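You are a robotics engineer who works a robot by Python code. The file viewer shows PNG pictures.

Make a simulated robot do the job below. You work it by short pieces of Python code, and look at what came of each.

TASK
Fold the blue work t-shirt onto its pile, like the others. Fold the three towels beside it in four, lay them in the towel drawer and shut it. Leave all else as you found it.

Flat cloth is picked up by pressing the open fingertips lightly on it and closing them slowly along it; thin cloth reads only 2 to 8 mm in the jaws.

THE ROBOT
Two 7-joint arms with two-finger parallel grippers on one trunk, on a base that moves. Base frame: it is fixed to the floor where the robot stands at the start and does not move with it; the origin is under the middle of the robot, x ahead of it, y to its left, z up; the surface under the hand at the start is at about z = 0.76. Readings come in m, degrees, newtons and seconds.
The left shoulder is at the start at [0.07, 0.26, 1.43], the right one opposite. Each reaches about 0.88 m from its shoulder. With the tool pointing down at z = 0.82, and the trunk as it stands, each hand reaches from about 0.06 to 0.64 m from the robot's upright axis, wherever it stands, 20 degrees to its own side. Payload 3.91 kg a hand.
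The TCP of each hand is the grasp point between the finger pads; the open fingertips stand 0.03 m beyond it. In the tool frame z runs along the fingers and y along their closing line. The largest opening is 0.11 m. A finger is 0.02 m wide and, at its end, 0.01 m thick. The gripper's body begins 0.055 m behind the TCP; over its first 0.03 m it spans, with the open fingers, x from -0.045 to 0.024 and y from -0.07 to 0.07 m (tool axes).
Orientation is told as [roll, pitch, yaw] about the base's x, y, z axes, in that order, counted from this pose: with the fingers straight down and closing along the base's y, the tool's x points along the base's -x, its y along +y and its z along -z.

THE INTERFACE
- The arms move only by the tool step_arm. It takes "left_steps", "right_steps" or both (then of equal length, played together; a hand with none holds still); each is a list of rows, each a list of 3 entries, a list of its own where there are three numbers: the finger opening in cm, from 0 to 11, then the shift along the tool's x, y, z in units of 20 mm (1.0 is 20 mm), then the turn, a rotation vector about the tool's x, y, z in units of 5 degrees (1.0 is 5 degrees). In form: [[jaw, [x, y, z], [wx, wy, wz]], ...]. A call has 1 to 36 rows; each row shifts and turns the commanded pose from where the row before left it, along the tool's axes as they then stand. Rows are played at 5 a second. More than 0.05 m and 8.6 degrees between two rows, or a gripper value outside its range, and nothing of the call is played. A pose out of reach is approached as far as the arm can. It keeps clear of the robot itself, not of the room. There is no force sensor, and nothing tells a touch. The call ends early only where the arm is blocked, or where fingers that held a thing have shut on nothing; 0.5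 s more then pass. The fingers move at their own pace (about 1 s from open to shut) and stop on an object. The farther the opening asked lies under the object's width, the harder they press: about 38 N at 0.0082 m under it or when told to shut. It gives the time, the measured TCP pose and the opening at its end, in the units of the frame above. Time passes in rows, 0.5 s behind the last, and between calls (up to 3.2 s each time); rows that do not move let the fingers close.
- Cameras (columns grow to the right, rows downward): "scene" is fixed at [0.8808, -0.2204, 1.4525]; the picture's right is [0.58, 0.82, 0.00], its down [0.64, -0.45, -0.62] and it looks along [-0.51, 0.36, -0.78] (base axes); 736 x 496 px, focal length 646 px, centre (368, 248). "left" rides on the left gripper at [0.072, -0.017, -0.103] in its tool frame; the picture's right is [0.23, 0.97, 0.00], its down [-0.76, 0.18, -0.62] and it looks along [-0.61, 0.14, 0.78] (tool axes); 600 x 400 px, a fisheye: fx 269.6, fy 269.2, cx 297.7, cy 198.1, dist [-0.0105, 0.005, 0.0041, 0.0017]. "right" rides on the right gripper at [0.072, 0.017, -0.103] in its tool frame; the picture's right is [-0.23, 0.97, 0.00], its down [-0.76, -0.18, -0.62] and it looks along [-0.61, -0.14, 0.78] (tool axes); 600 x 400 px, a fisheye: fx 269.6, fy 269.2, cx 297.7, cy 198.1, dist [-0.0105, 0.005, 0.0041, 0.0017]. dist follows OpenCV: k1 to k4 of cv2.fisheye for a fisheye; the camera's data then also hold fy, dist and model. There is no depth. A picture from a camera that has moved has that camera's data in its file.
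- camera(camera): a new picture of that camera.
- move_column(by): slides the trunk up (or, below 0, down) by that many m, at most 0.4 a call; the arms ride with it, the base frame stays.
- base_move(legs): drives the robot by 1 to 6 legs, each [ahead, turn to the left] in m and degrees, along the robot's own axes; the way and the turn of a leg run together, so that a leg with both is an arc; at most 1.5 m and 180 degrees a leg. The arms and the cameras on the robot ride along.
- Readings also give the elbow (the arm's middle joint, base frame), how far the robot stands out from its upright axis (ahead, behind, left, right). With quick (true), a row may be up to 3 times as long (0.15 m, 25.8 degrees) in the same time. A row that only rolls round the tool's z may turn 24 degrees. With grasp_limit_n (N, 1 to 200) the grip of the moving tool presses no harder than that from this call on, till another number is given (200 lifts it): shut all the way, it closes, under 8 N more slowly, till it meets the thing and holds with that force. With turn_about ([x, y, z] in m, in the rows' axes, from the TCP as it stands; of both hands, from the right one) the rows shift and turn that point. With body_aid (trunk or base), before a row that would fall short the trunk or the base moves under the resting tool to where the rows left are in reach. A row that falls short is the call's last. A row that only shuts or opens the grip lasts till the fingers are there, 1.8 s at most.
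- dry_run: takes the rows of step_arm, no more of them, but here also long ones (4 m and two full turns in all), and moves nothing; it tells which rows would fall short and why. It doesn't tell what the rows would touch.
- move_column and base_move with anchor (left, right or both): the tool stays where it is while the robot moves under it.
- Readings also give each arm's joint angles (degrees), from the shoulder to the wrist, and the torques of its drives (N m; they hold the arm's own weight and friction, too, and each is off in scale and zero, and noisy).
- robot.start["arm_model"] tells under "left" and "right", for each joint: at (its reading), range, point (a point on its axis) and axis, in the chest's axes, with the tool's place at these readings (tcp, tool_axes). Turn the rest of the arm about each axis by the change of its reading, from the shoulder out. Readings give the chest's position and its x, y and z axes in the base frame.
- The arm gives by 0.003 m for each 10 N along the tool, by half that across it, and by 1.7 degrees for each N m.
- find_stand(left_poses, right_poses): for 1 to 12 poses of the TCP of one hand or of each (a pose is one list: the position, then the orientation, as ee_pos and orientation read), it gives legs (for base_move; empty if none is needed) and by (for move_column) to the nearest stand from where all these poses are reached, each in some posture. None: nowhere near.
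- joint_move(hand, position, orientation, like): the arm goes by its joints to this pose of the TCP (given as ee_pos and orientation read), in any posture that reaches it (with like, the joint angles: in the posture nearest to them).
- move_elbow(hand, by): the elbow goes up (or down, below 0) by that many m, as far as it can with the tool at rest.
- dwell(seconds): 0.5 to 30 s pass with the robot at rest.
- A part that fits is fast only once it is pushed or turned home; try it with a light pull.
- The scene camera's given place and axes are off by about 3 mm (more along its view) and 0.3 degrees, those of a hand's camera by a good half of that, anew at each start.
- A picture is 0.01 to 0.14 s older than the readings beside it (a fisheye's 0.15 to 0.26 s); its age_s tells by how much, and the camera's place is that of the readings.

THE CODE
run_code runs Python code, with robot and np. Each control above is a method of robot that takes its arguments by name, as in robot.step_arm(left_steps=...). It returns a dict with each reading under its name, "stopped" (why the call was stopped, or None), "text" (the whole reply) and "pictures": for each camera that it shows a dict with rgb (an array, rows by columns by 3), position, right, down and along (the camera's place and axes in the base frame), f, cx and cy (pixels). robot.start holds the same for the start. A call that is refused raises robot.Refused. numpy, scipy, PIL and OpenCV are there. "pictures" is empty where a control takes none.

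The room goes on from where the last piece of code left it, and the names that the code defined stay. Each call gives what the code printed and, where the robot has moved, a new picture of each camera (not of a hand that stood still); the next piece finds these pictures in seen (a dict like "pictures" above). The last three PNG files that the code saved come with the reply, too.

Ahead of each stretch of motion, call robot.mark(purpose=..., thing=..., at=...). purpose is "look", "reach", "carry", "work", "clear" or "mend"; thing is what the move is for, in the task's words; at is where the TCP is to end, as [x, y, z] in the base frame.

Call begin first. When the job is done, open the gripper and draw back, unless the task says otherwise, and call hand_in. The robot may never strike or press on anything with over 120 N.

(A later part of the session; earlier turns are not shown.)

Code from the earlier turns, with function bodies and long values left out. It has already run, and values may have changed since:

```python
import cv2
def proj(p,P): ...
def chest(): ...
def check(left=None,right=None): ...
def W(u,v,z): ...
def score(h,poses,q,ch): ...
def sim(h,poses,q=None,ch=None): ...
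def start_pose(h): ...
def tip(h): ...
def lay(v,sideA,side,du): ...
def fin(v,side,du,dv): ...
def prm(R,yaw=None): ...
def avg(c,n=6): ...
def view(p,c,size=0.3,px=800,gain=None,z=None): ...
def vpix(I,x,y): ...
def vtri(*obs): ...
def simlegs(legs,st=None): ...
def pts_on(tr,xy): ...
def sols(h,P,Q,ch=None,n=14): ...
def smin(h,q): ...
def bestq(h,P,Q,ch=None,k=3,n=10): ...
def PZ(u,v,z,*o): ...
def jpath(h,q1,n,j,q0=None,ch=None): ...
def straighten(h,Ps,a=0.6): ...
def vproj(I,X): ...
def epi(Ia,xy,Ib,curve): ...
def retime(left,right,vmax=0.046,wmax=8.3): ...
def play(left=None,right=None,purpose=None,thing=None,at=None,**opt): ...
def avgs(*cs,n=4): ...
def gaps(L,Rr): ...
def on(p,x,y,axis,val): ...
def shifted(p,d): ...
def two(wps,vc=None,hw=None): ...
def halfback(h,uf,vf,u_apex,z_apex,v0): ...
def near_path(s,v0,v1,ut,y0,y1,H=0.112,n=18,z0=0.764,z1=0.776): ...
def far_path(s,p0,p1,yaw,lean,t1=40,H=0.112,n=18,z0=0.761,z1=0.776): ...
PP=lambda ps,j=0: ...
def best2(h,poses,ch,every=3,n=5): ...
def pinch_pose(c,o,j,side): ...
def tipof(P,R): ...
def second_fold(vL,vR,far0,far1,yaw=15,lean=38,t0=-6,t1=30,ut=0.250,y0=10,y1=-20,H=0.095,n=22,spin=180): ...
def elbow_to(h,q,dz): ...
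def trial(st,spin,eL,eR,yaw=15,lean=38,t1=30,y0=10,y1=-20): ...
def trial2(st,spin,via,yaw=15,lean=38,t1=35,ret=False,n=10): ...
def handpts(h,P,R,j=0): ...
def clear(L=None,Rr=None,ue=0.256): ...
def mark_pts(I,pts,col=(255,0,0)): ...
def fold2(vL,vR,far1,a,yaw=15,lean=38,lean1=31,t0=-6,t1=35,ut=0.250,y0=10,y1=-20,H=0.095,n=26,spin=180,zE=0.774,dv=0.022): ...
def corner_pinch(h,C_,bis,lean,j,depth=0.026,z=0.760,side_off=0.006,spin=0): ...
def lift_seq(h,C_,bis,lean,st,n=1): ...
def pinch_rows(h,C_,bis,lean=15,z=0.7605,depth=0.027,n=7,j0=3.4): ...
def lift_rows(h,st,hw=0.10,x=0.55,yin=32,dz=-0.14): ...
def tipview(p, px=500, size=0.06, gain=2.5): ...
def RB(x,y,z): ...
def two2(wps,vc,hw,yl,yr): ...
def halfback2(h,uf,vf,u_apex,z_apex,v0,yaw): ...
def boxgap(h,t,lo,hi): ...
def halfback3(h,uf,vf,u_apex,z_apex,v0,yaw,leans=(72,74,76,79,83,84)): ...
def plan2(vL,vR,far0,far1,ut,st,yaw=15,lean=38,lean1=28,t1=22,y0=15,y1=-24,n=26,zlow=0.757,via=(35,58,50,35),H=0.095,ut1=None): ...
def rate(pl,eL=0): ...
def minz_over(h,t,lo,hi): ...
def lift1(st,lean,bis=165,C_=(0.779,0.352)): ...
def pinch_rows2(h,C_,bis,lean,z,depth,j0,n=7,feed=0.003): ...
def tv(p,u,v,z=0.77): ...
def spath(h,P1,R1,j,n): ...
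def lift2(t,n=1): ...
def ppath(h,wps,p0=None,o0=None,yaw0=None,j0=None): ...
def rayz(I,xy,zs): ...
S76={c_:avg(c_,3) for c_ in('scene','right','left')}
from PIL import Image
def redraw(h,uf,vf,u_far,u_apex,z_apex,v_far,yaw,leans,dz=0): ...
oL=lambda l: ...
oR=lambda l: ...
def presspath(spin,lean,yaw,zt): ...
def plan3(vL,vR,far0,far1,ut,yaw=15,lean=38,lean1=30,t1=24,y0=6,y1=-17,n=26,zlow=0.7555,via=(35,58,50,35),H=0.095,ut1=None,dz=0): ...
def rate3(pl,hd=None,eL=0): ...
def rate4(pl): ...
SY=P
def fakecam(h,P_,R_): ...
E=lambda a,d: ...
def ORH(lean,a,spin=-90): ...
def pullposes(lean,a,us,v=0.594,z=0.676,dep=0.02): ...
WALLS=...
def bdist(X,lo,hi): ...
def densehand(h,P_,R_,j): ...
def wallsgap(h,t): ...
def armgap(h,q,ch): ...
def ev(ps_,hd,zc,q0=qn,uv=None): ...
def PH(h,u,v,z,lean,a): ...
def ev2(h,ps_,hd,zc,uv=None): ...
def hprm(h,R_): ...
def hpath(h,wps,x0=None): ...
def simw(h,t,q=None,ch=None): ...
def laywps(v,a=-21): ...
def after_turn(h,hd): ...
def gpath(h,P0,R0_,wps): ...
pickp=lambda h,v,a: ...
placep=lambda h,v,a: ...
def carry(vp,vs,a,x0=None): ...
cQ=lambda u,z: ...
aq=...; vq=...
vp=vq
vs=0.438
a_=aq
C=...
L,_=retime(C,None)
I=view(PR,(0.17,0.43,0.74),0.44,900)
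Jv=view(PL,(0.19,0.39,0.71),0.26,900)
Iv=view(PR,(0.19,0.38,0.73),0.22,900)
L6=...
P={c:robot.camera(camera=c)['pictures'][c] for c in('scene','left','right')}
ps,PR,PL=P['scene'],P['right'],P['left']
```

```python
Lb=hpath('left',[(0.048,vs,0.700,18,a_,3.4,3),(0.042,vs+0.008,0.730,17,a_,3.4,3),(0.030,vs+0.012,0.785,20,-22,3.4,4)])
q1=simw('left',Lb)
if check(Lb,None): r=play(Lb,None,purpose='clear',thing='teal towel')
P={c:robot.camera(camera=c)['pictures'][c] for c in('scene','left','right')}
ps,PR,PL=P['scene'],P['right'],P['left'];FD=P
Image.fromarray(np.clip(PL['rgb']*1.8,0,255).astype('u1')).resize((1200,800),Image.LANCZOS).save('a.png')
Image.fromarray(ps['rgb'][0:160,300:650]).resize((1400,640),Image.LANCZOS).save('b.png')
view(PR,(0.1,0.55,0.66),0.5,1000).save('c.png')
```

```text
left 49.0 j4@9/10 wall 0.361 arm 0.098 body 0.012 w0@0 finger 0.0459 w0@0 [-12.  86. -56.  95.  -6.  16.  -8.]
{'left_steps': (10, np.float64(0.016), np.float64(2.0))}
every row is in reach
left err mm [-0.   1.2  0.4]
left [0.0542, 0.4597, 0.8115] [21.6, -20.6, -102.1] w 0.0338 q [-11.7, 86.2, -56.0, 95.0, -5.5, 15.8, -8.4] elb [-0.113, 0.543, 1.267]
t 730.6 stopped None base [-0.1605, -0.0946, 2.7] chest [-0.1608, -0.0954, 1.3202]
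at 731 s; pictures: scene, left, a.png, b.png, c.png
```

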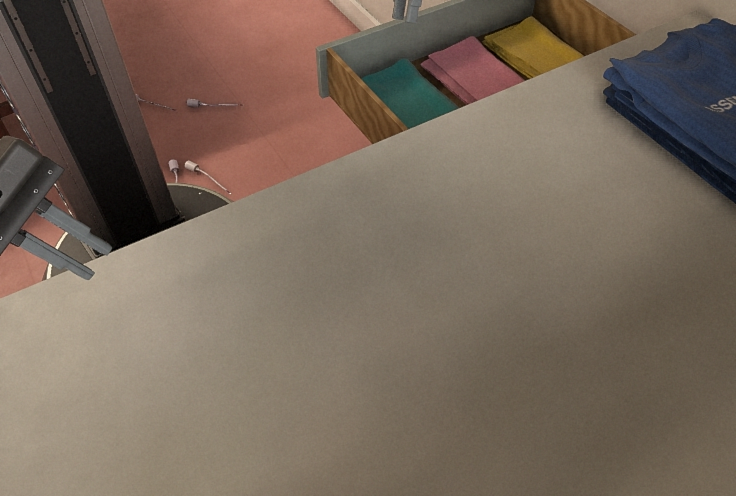

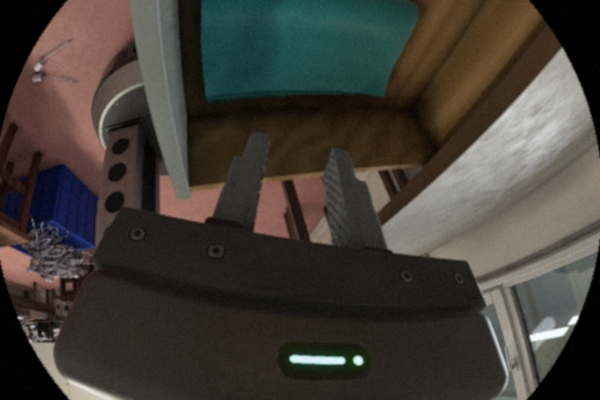

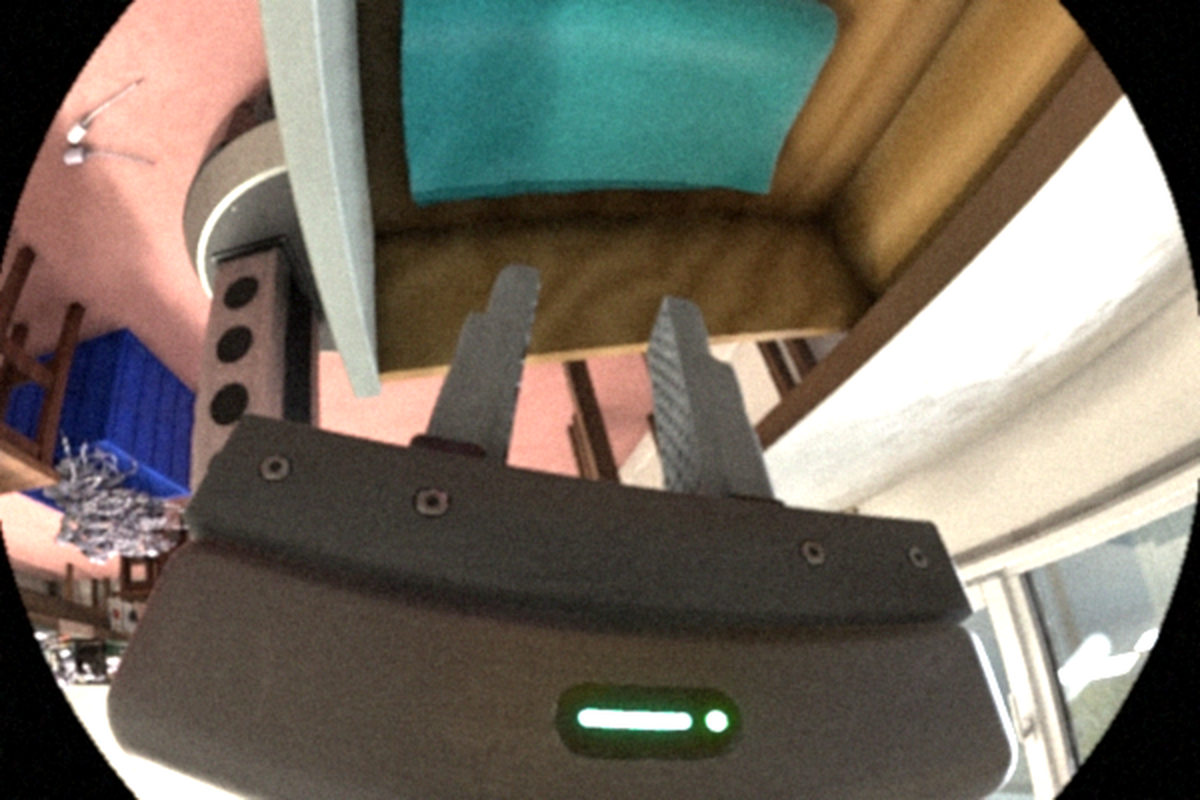

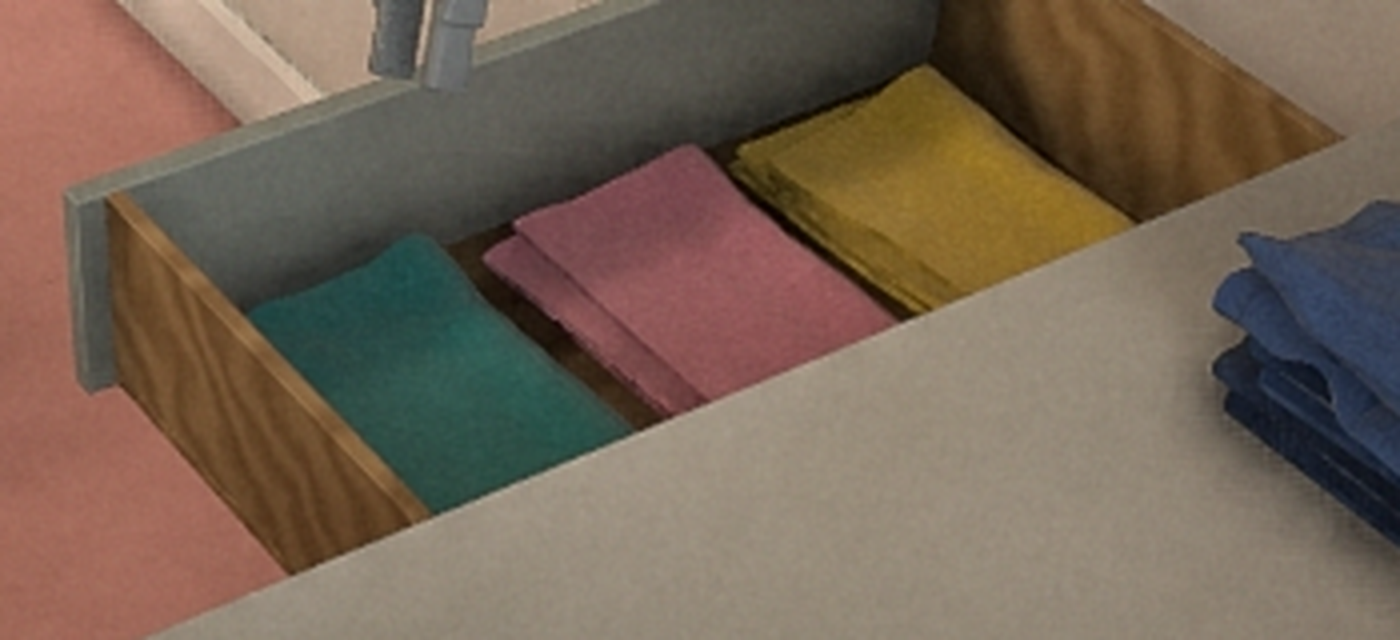

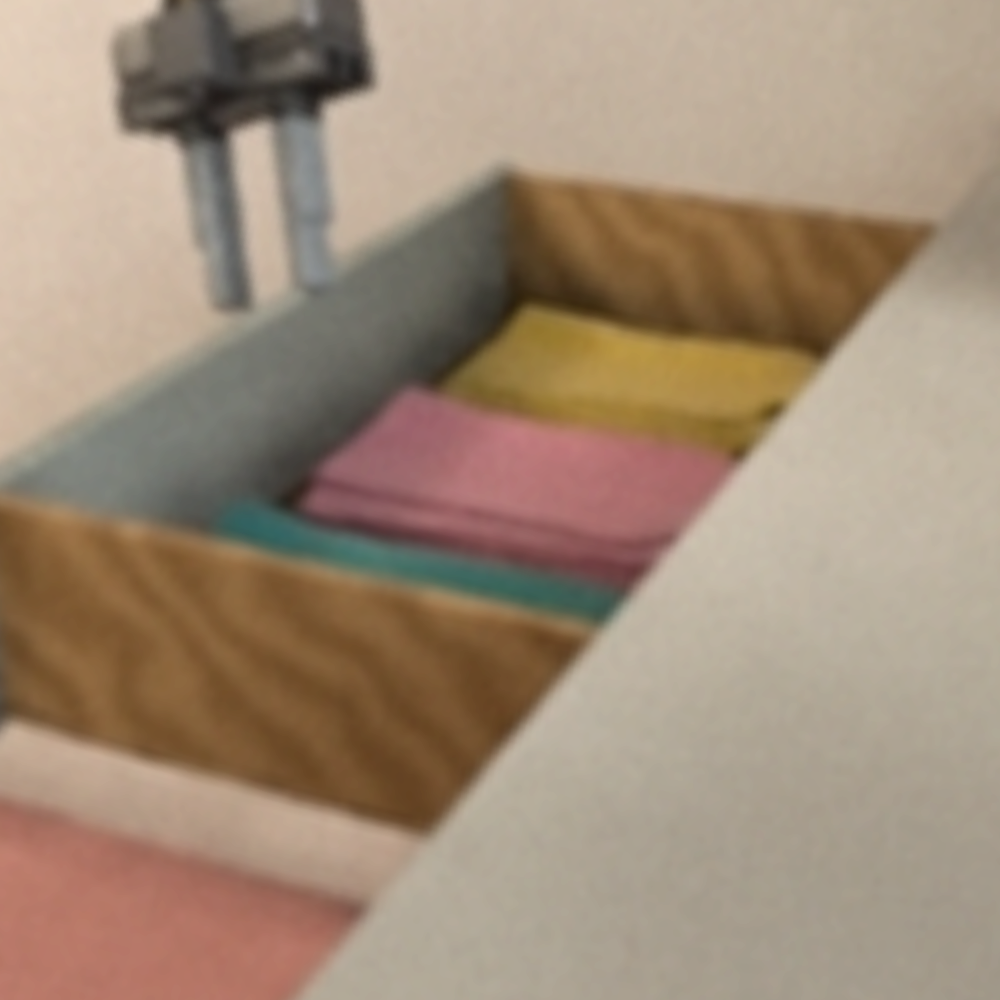

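```python
print([on(PL,x,y,2,0.645) for x,y in((207,103),(384,96))],on(PL,415,108,2,0.633))
print('front',on(ps,300+64/4,192/4,2,0.73))
for lean,a,v in((50,0,0.47),(55,8,0.47),(60,10,0.475),(50,10,0.47)):
    S1_=hpath('left',[(-0.06,v-0.01,0.80,30,-12,0,6),(-0.112,v,0.765,lean-8,a-3,0,5),(-0.10,v,0.705,lean,a,0,5),(-0.072,v,0.690,lean,a,0,3)])
    S2_=hpath('left',[(0.25,v,0.690,lean,a,0,20)],[-0.072,v,0.690,lean,a])
    print(lean,a);q1=simw('left',S1_);m,k,i,o=score('left',S2_,q1,chest());print('   push',round(m,1),k,i,o[0][0].round(),o[-1][0].round())
    X,nb=densehand('left',*S2_[-1]);print('   table gap',bdist(X,*WALLS[5]).min().round(3),'max u',X[nb:,0].max().round(4))
```

```text
[array([-0.016,  0.37 ,  0.645]), array([0.207, 0.378, 0.645])] [0.292 0.349 0.633]
front [-0.059  0.304  0.73 ]
50 0
left 20.2 j5@13/19 wall 0.373 arm 0.141 body 0.065 w0@18 finger 0.0016 w0@18 [-28.  57. -71.  63.  59.  12. -14.]
   push 26.4 j5 0 [-26.  58. -71.  65.  58.  11. -14.] [ 12.  55. -69.  65.  19.   1. -18.]
   table gap 0.017 max u 0.2564
55 8
left 13.1 j5@13/19 wall 0.371 arm 0.143 body 0.061 w0@18 finger 0.0011 w0@18 [-29.  52. -69.  60.  66.   6. -15.]
   push 19.2 j5 0 [-27.  53. -70.  62.  65.   5. -16.] [  8.  51. -68.  65.  30.  -6. -22.]
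   table gap 0.019 max u 0.2569
60 10
left 8.5 j5@13/19 wall 0.369 arm 0.144 body 0.062 w0@18 finger 0.0015 w0@18 [-28.  46. -67.  50.  71.  10. -10.]
   push 14.1 j5 0 [-27.  47. -68.  53.  70.   8. -12.] [  7.  48. -69.  60.  37.  -4. -20.]
   table gap 0.021 max u 0.2565
50 10
left 16.9 j5@13/19 wall 0.371 arm 0.138 body 0.056 w0@18 finger 0.0002 w0@18 [-28.  56. -70.  69.  62.  -1. -20.]
   push 23.2 j5 0 [-27.  57. -70.  71.  61.  -2. -21.] [  8.  53. -66.  70.  23. -13. -23.]
   table gap 0.016 max u 0.2578
at 731 s; pictures: none, as the robot has not moved
```

```python
lean,v=54,0.47
S1_=hpath('left',[(-0.06,v-0.01,0.80,31,-12,0.5,6),(-0.114,v,0.765,lean-8,-3,0.5,5),(-0.104,v,0.705,lean,0,0.5,5),(-0.080,v,0.690,lean,0,0.5,3)])
S2_=hpath('left',[(-0.055,v,0.690,lean,0,0.5,4),(0.20,v,0.690,lean,0,0.5,15),(0.247,v,0.690,lean,0,0.5,6)],[-0.080,v,0.690,lean,0])
simw('left',S1_)
if check(S1_+S2_[::2],None):
    r=play(S1_,None,purpose='reach',thing='towel drawer');e0=tip('left')[0]+0.080
    if not r['stopped']:
        r=play(S2_,None,purpose='work',thing='towel drawer');print('lag',0.247+e0-tip('left')[0],tip('left'),r['left_joint torques'])
P={c:robot.camera(camera=c)['pictures'][c] for c in('scene','left','right')}
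PL=P['left'];Image.fromarray(np.clip(PL['rgb']*1.6,0,255).astype('u1')).resize((1500,1000),Image.LANCZOS).save('a.png')
```

```text
left 15.9 j5@13/19 wall 0.373 arm 0.145 body 0.070 w3@18 finger 0.0087 w0@18 [-29.  52. -69.  55.  64.  17. -10.]
{'left_steps': (32, np.float64(0.0416), np.float64(4.0))}
every row is in reach
left err mm [ 0.4  0.5 -0.1]
left [-0.0692, 0.4769, 0.7075] [53.9, -0.1, -94.1] w 0.0042 q [-29.2, 52.4, -67.6, 55.2, 63.5, 17.2, -10.4] elb [-0.229, 0.444, 1.093]
t 734.9 stopped None base [-0.1605, -0.0946, 2.7] chest [-0.1607, -0.0955, 1.3202]
left err mm [-6.6  0.1  0.2]
left [0.25, 0.4525, 0.7078] [53.6, -0.1, -94.4] w 0.0034 q [9.9, 53.8, -70.8, 62.4, 25.9, 4.4, -17.3] elb [-0.063, 0.457, 1.079]
t 740.2 stopped None base [-0.1605, -0.0946, 2.7] chest [-0.1625, -0.0962, 1.3205]
lag 0.006963361950746538 [0.2403 0.4695 0.69  ] [13.99, 14.5, 7.48, 2.31, 2.74, -0.17, 0.01]
at 740 s; pictures: scene, left, a.png
```

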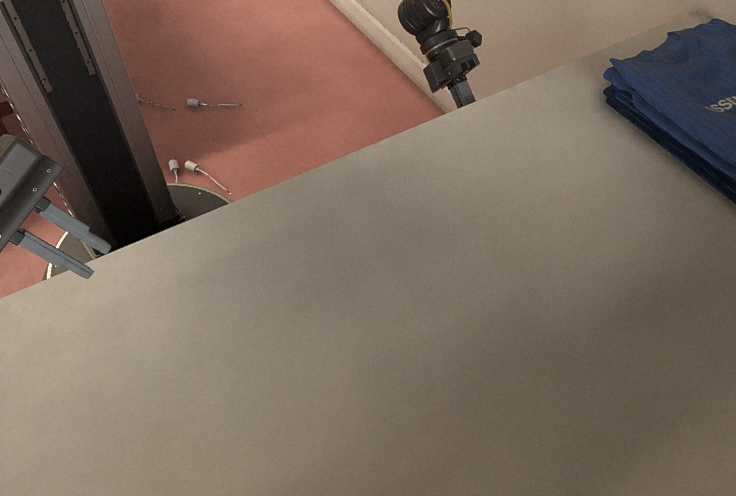

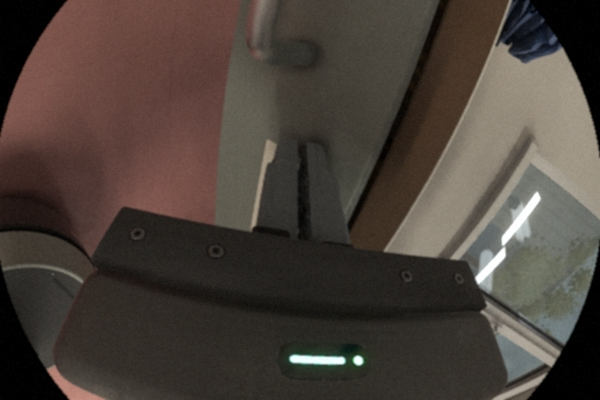

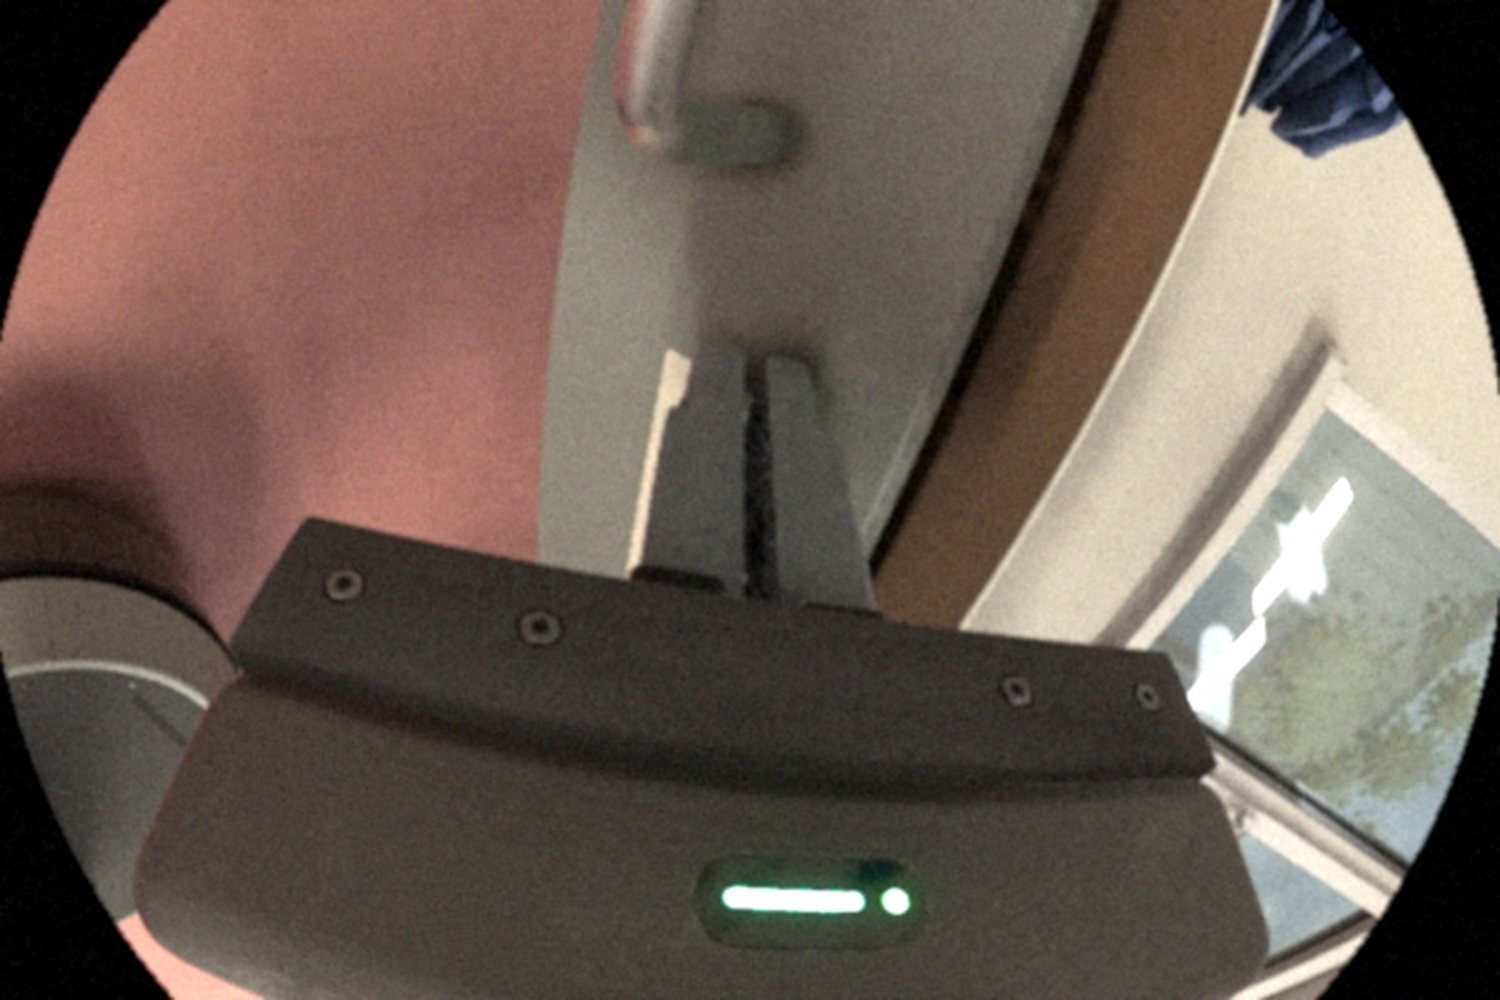

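```python
robot.mark(purpose='work',thing='towel drawer',at=[float(x) for x in PH('left',0.252,v,0.69,lean,0)[0]])
for uu,n in((0.2635,4),(0.268,2)):
    r=play(hpath('left',[(uu,v,0.690,lean,0,0.5,n)]),None);lag=uu+e0-tip('left')[0];print(uu,'lag',round(lag,4),tip('left'),r['left_joint torques'])
    if lag>0.0102:break
PL=robot.camera(camera='left')['pictures']['left'];Image.fromarray(np.clip(PL['rgb']*1.6,0,255).astype('u1')).resize((1500,1000),Image.LANCZOS).save('a.png')
```

```text
left err mm [-9.7  0.2  0.4]
left [0.2633, 0.4514, 0.708] [53.5, -0.1, -94.4] w 0.003 q [11.6, 52.9, -70.6, 61.1, 24.1, 4.6, -17.3] elb [-0.055, 0.454, 1.076]
t 741.3 stopped None base [-0.1606, -0.0946, 2.7] chest [-0.1635, -0.0963, 1.3205]
0.2635 lag 0.0101 [0.2536 0.4694 0.6902] [17.52, 13.97, 8.59, 2.47, 3.27, -0.18, -0.02]
left err mm [-14.    0.5   0.7]
left [0.2635, 0.4514, 0.7083] [53.3, -0.1, -94.4] w 0.0027 q [11.9, 52.9, -70.7, 61.1, 23.6, 4.5, -17.4] elb [-0.055, 0.454, 1.076]
t 742.1 stopped None base [-0.1607, -0.0946, 2.7] chest [-0.1646, -0.0963, 1.3205]
0.268 lag 0.0145 [0.2538 0.4694 0.6904] [21.59, 12.09, 10.51, 3.56, 4.01, 0.06, -0.01]
at 742 s; pictures: scene, left, a.png
```

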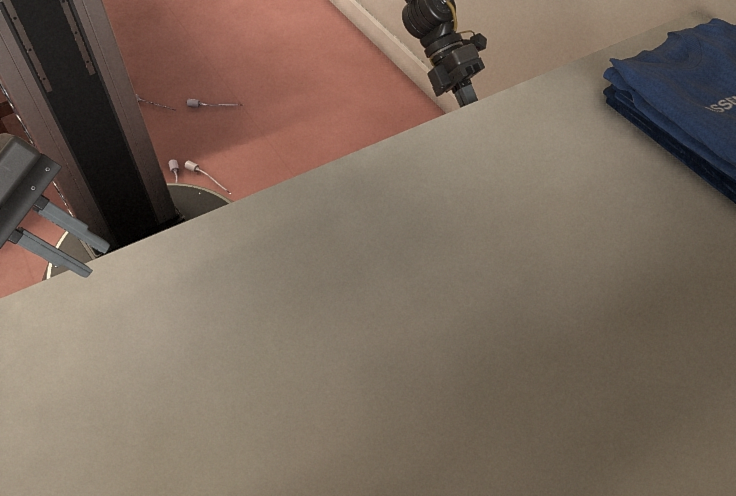

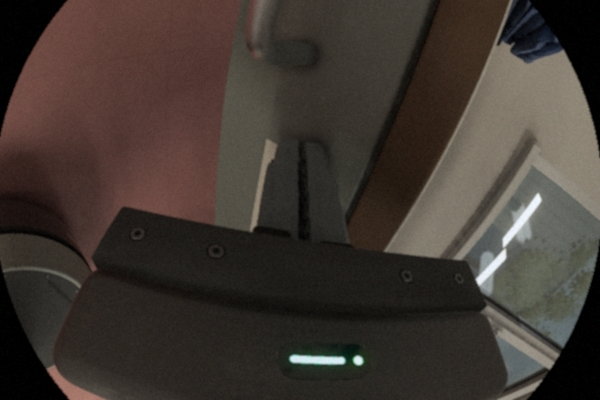

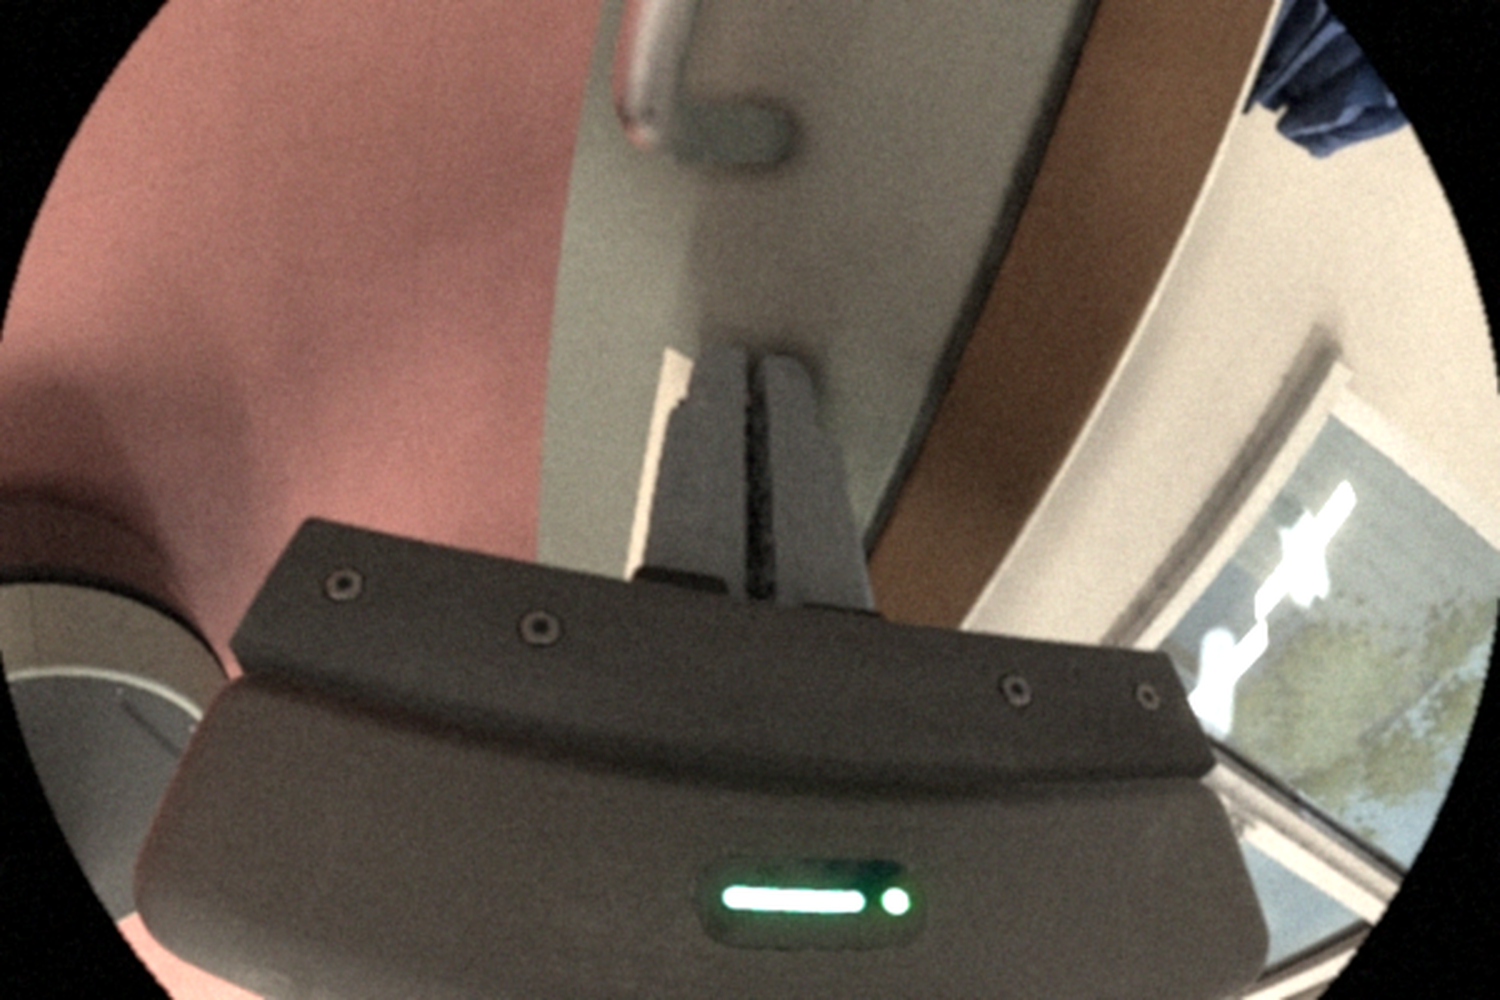

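```python
L=hpath('left',[(0.235,v,0.700,lean,0,0.5,3),(0.165,v-0.02,0.76,56,-3,5,5),(0.13,0.34,0.88,62,-10,8,8)])
tr=tip('right');pr=prm(start_pose('right')[1]);print(tr,pr)
R=ppath('right',[(tr[0]-0.01,tr[1]-0.005,tr[2]+0.004,tuple(pr),5,4),(0.27,-0.30,0.97,(32,48,0,122),8,12)])
simw('left',L[3:]);sim('right',R)
if check(L,R): r=play(L,R,purpose='clear',thing='towel drawer',at='left')
P={c:robot.camera(camera=c)['pictures'][c] for c in('scene','left','right')}
Image.fromarray(P['scene']['rgb']).resize((1472,992),Image.LANCZOS).save('a.png')
view(P['right'],(0.4,0.68,0.75),0.75,1000).save('b.png')
d=np.abs(cv2.GaussianBlur(P['scene']['rgb'].astype('f4'),(0,0),1.5)-cv2.GaussianBlur(S76['scene']['rgb'].astype('f4'),(0,0),1.5)) if 'scene' in S76 else None
print(None if d is None else d[20:200,610:736].mean())
```

```text
[ 0.4255 -0.1856  0.943 ] [np.float64(58.60384411966678), np.float64(34.05918482285004), 0, np.float64(143.08237070738738)]
left 26.5 j4@12/13 wall 0.392 arm 0.073 body 0.067 w4@0 finger 0.0109 w5@0 [ -9.  77. -75. 118.  51.  -6. -37.]
right margin -5.9 reach at 15 / 16 end [ 16.2  66.  -56.5 143.  -11.1 -55.  -51.9] elbow [-0.001 -0.685  1.155] min elbow z 1.137
{'left_steps': (16, np.float64(0.0247), np.float64(1.4)), 'right_steps': (16, np.float64(0.0246), np.float64(6.5))}
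every row is in reach
left err mm [-0.7  0.7  0.1]
right err mm [ 3.7 -0.6 -2.4]
left [0.1282, 0.3374, 0.894] [62.3, -4.7, -103.1] w 0.0794 q [-9.5, 77.7, -75.3, 117.8, 51.9, -5.4, -37.1] elb [-0.129, 0.53, 1.21]
right [0.2313, -0.33, 0.9877] [-43.0, 22.9, 140.7] w 0.0802 q [27.8, 68.2, -72.6, 143.9, -2.5, -56.3, -53.8] elb [0.022, -0.689, 1.176]
t 746.1 stopped None base [-0.1605, -0.0946, 2.7] chest [-0.1613, -0.0961, 1.3197]
57.74899
at 746 s; pictures: scene, right, left, a.png, b.png
```

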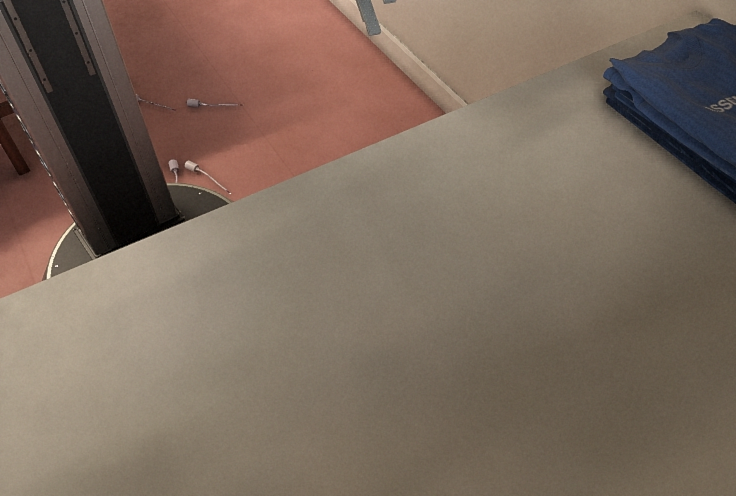

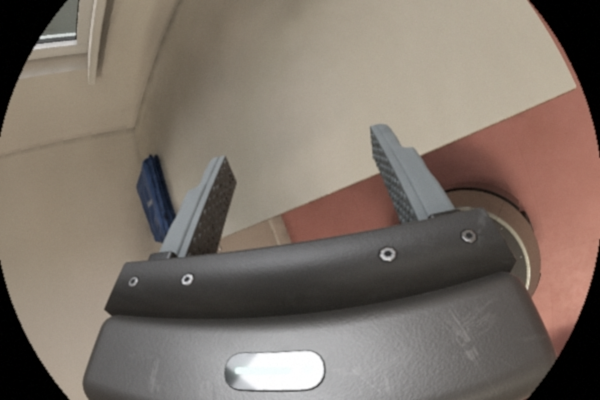

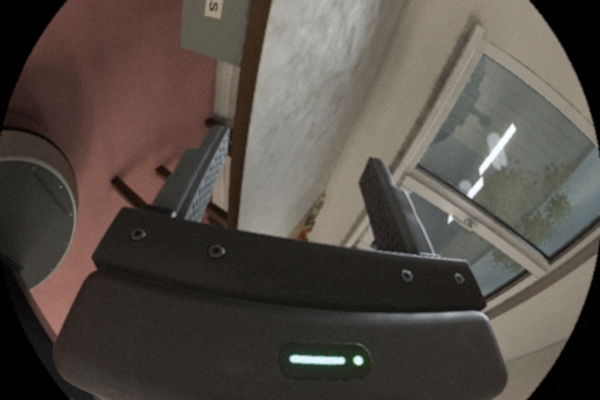

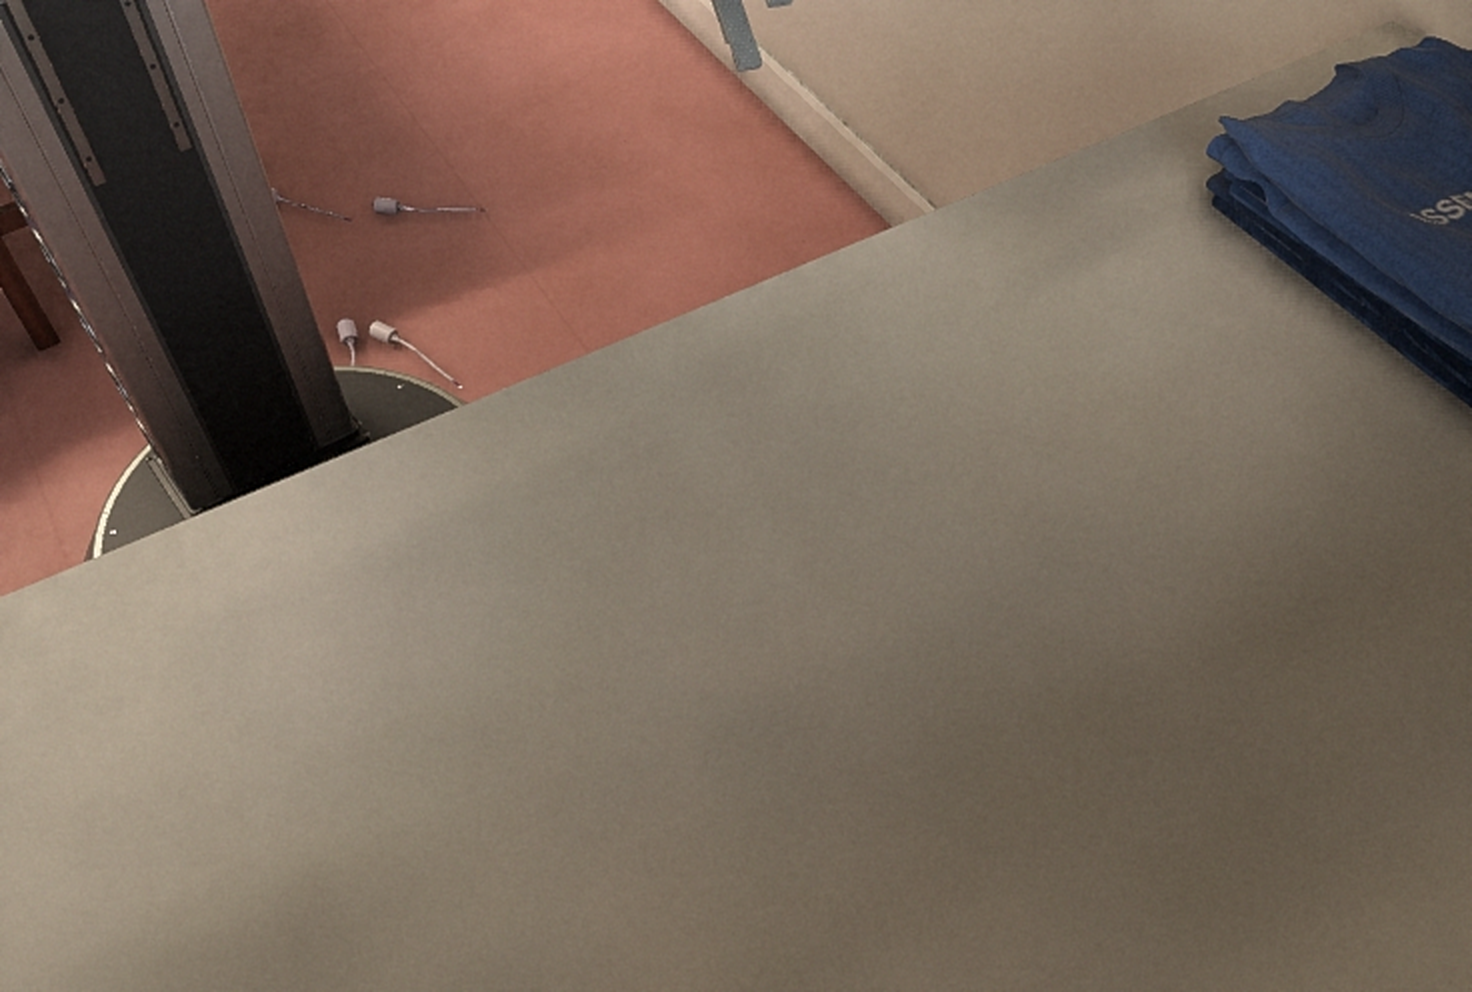

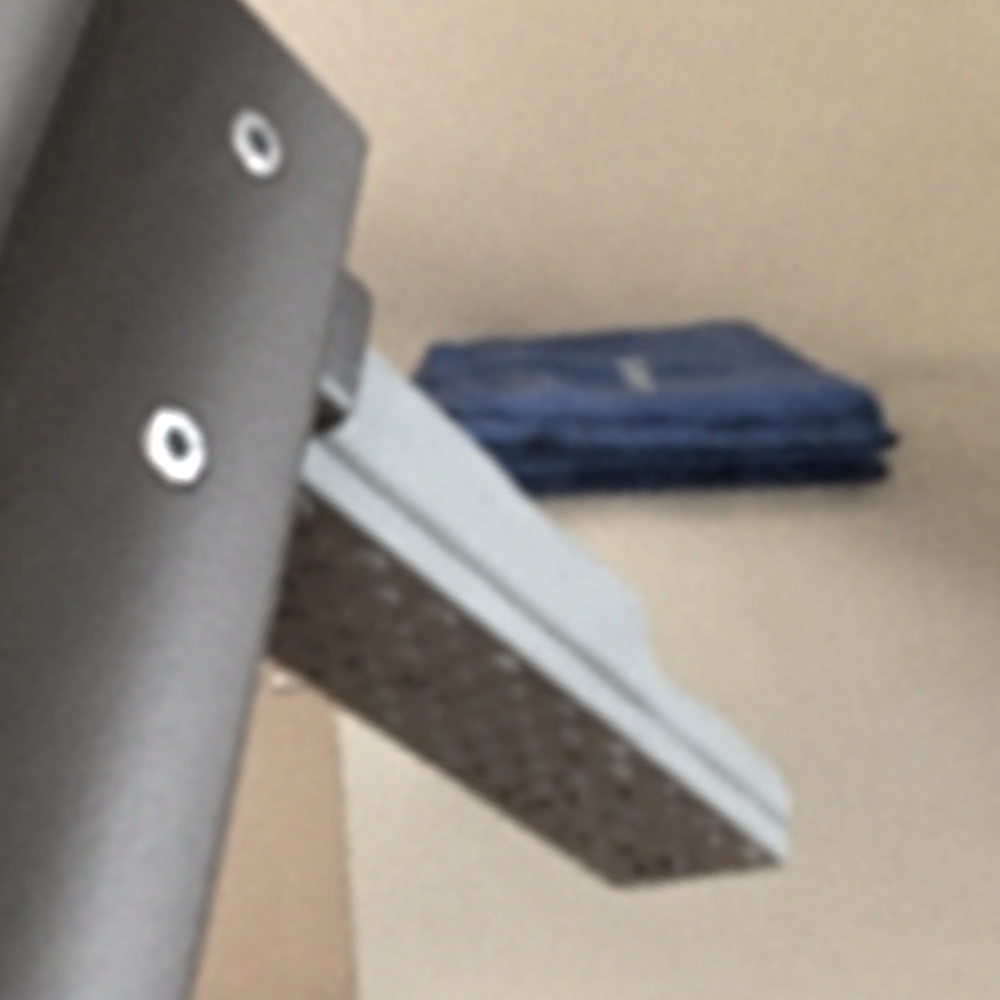

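```python
PL=P['left']
Image.fromarray(np.clip(PL['rgb'][0:140,150:300]*1.6,0,255).astype('u1')).resize((1200,1120),Image.LANCZOS).save('a.png')
for nm,X in dict(bot=(0.258,0.305,0.62),top=(0.258,0.305,0.729),bot1cm=(0.248,0.305,0.62)).items():print(nm,np.round(proj(PL,W(*X))[:2],1))
s0=robot.start['pictures']['scene']['rgb'];s1=P['scene']['rgb']
Image.fromarray(np.vstack([s0[:260],s1[:260]])).resize((1472,1040),Image.LANCZOS).save('b.png')
print('pile change since the yellow fold',np.abs(cv2.GaussianBlur(s1.astype('f4'),(0,0),1.5)-cv2.GaussianBlur(SY['scene']['rgb'].astype('f4'),(0,0),1.5))[50:180,640:736].mean())
```

```text
bot [179.9  49.5]
top [236.9  70.3]
bot1cm [174.4  51.2]
pile change since the yellow fold 6.3254776
at 746 s; pictures: a.png, b.png
```

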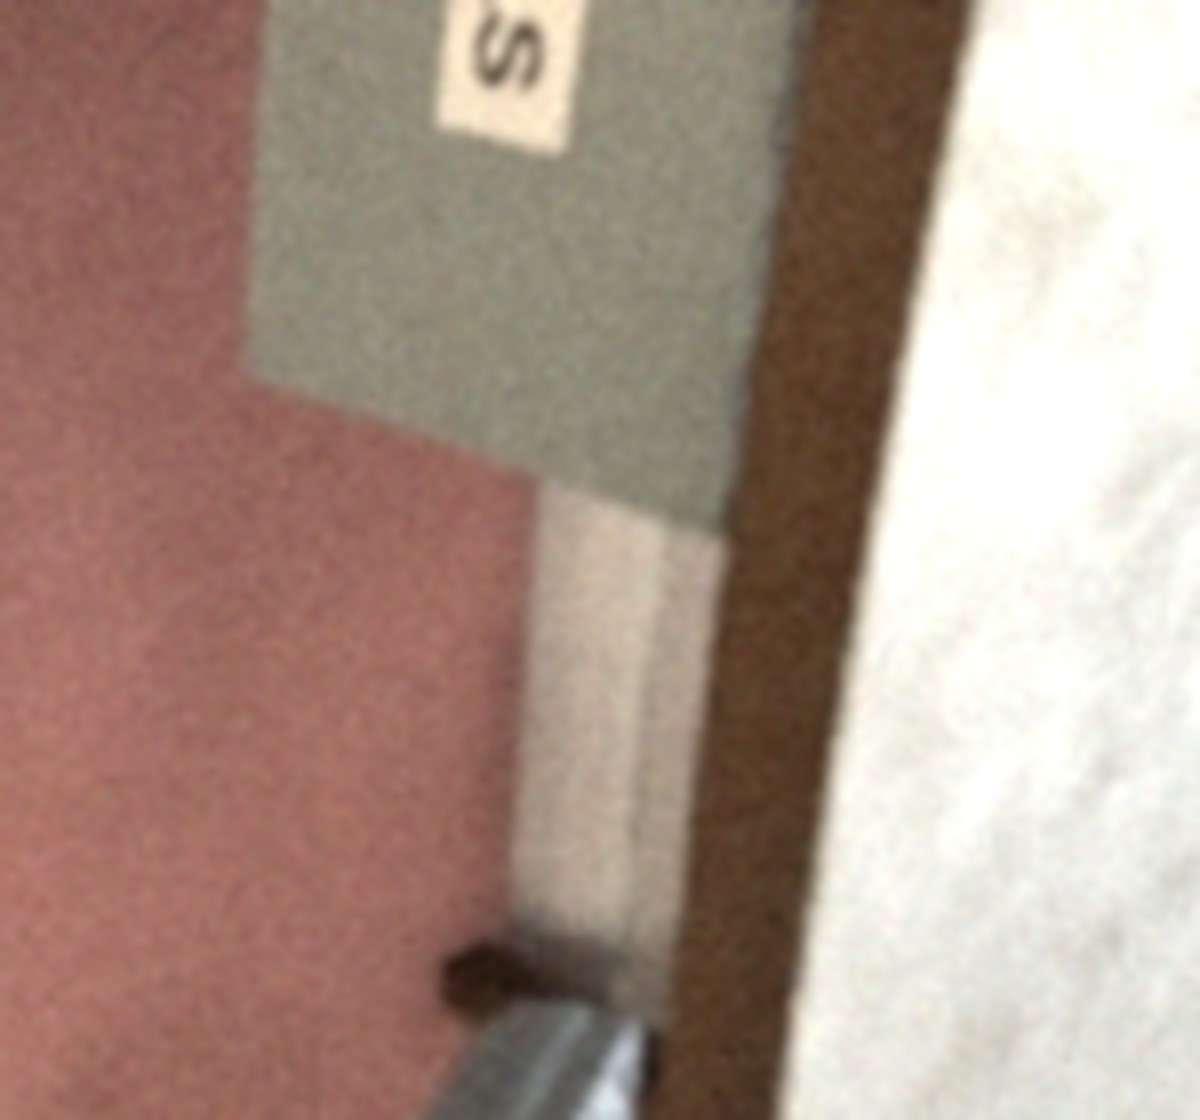

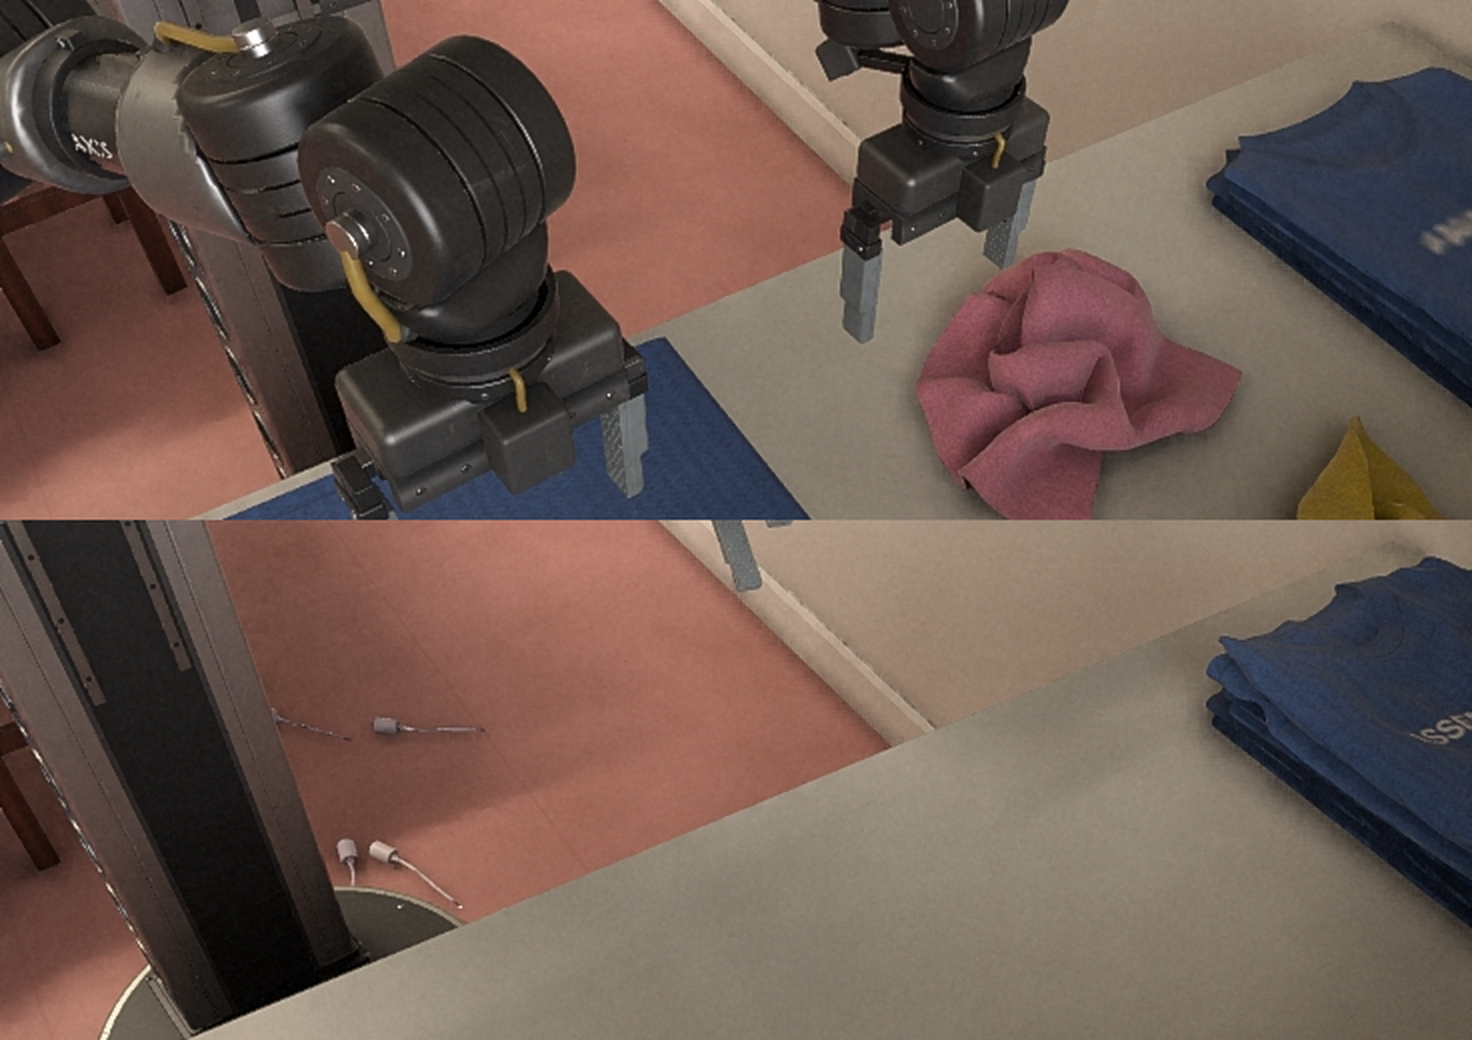

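Request:
hand_in()

```text
Handed in.
```

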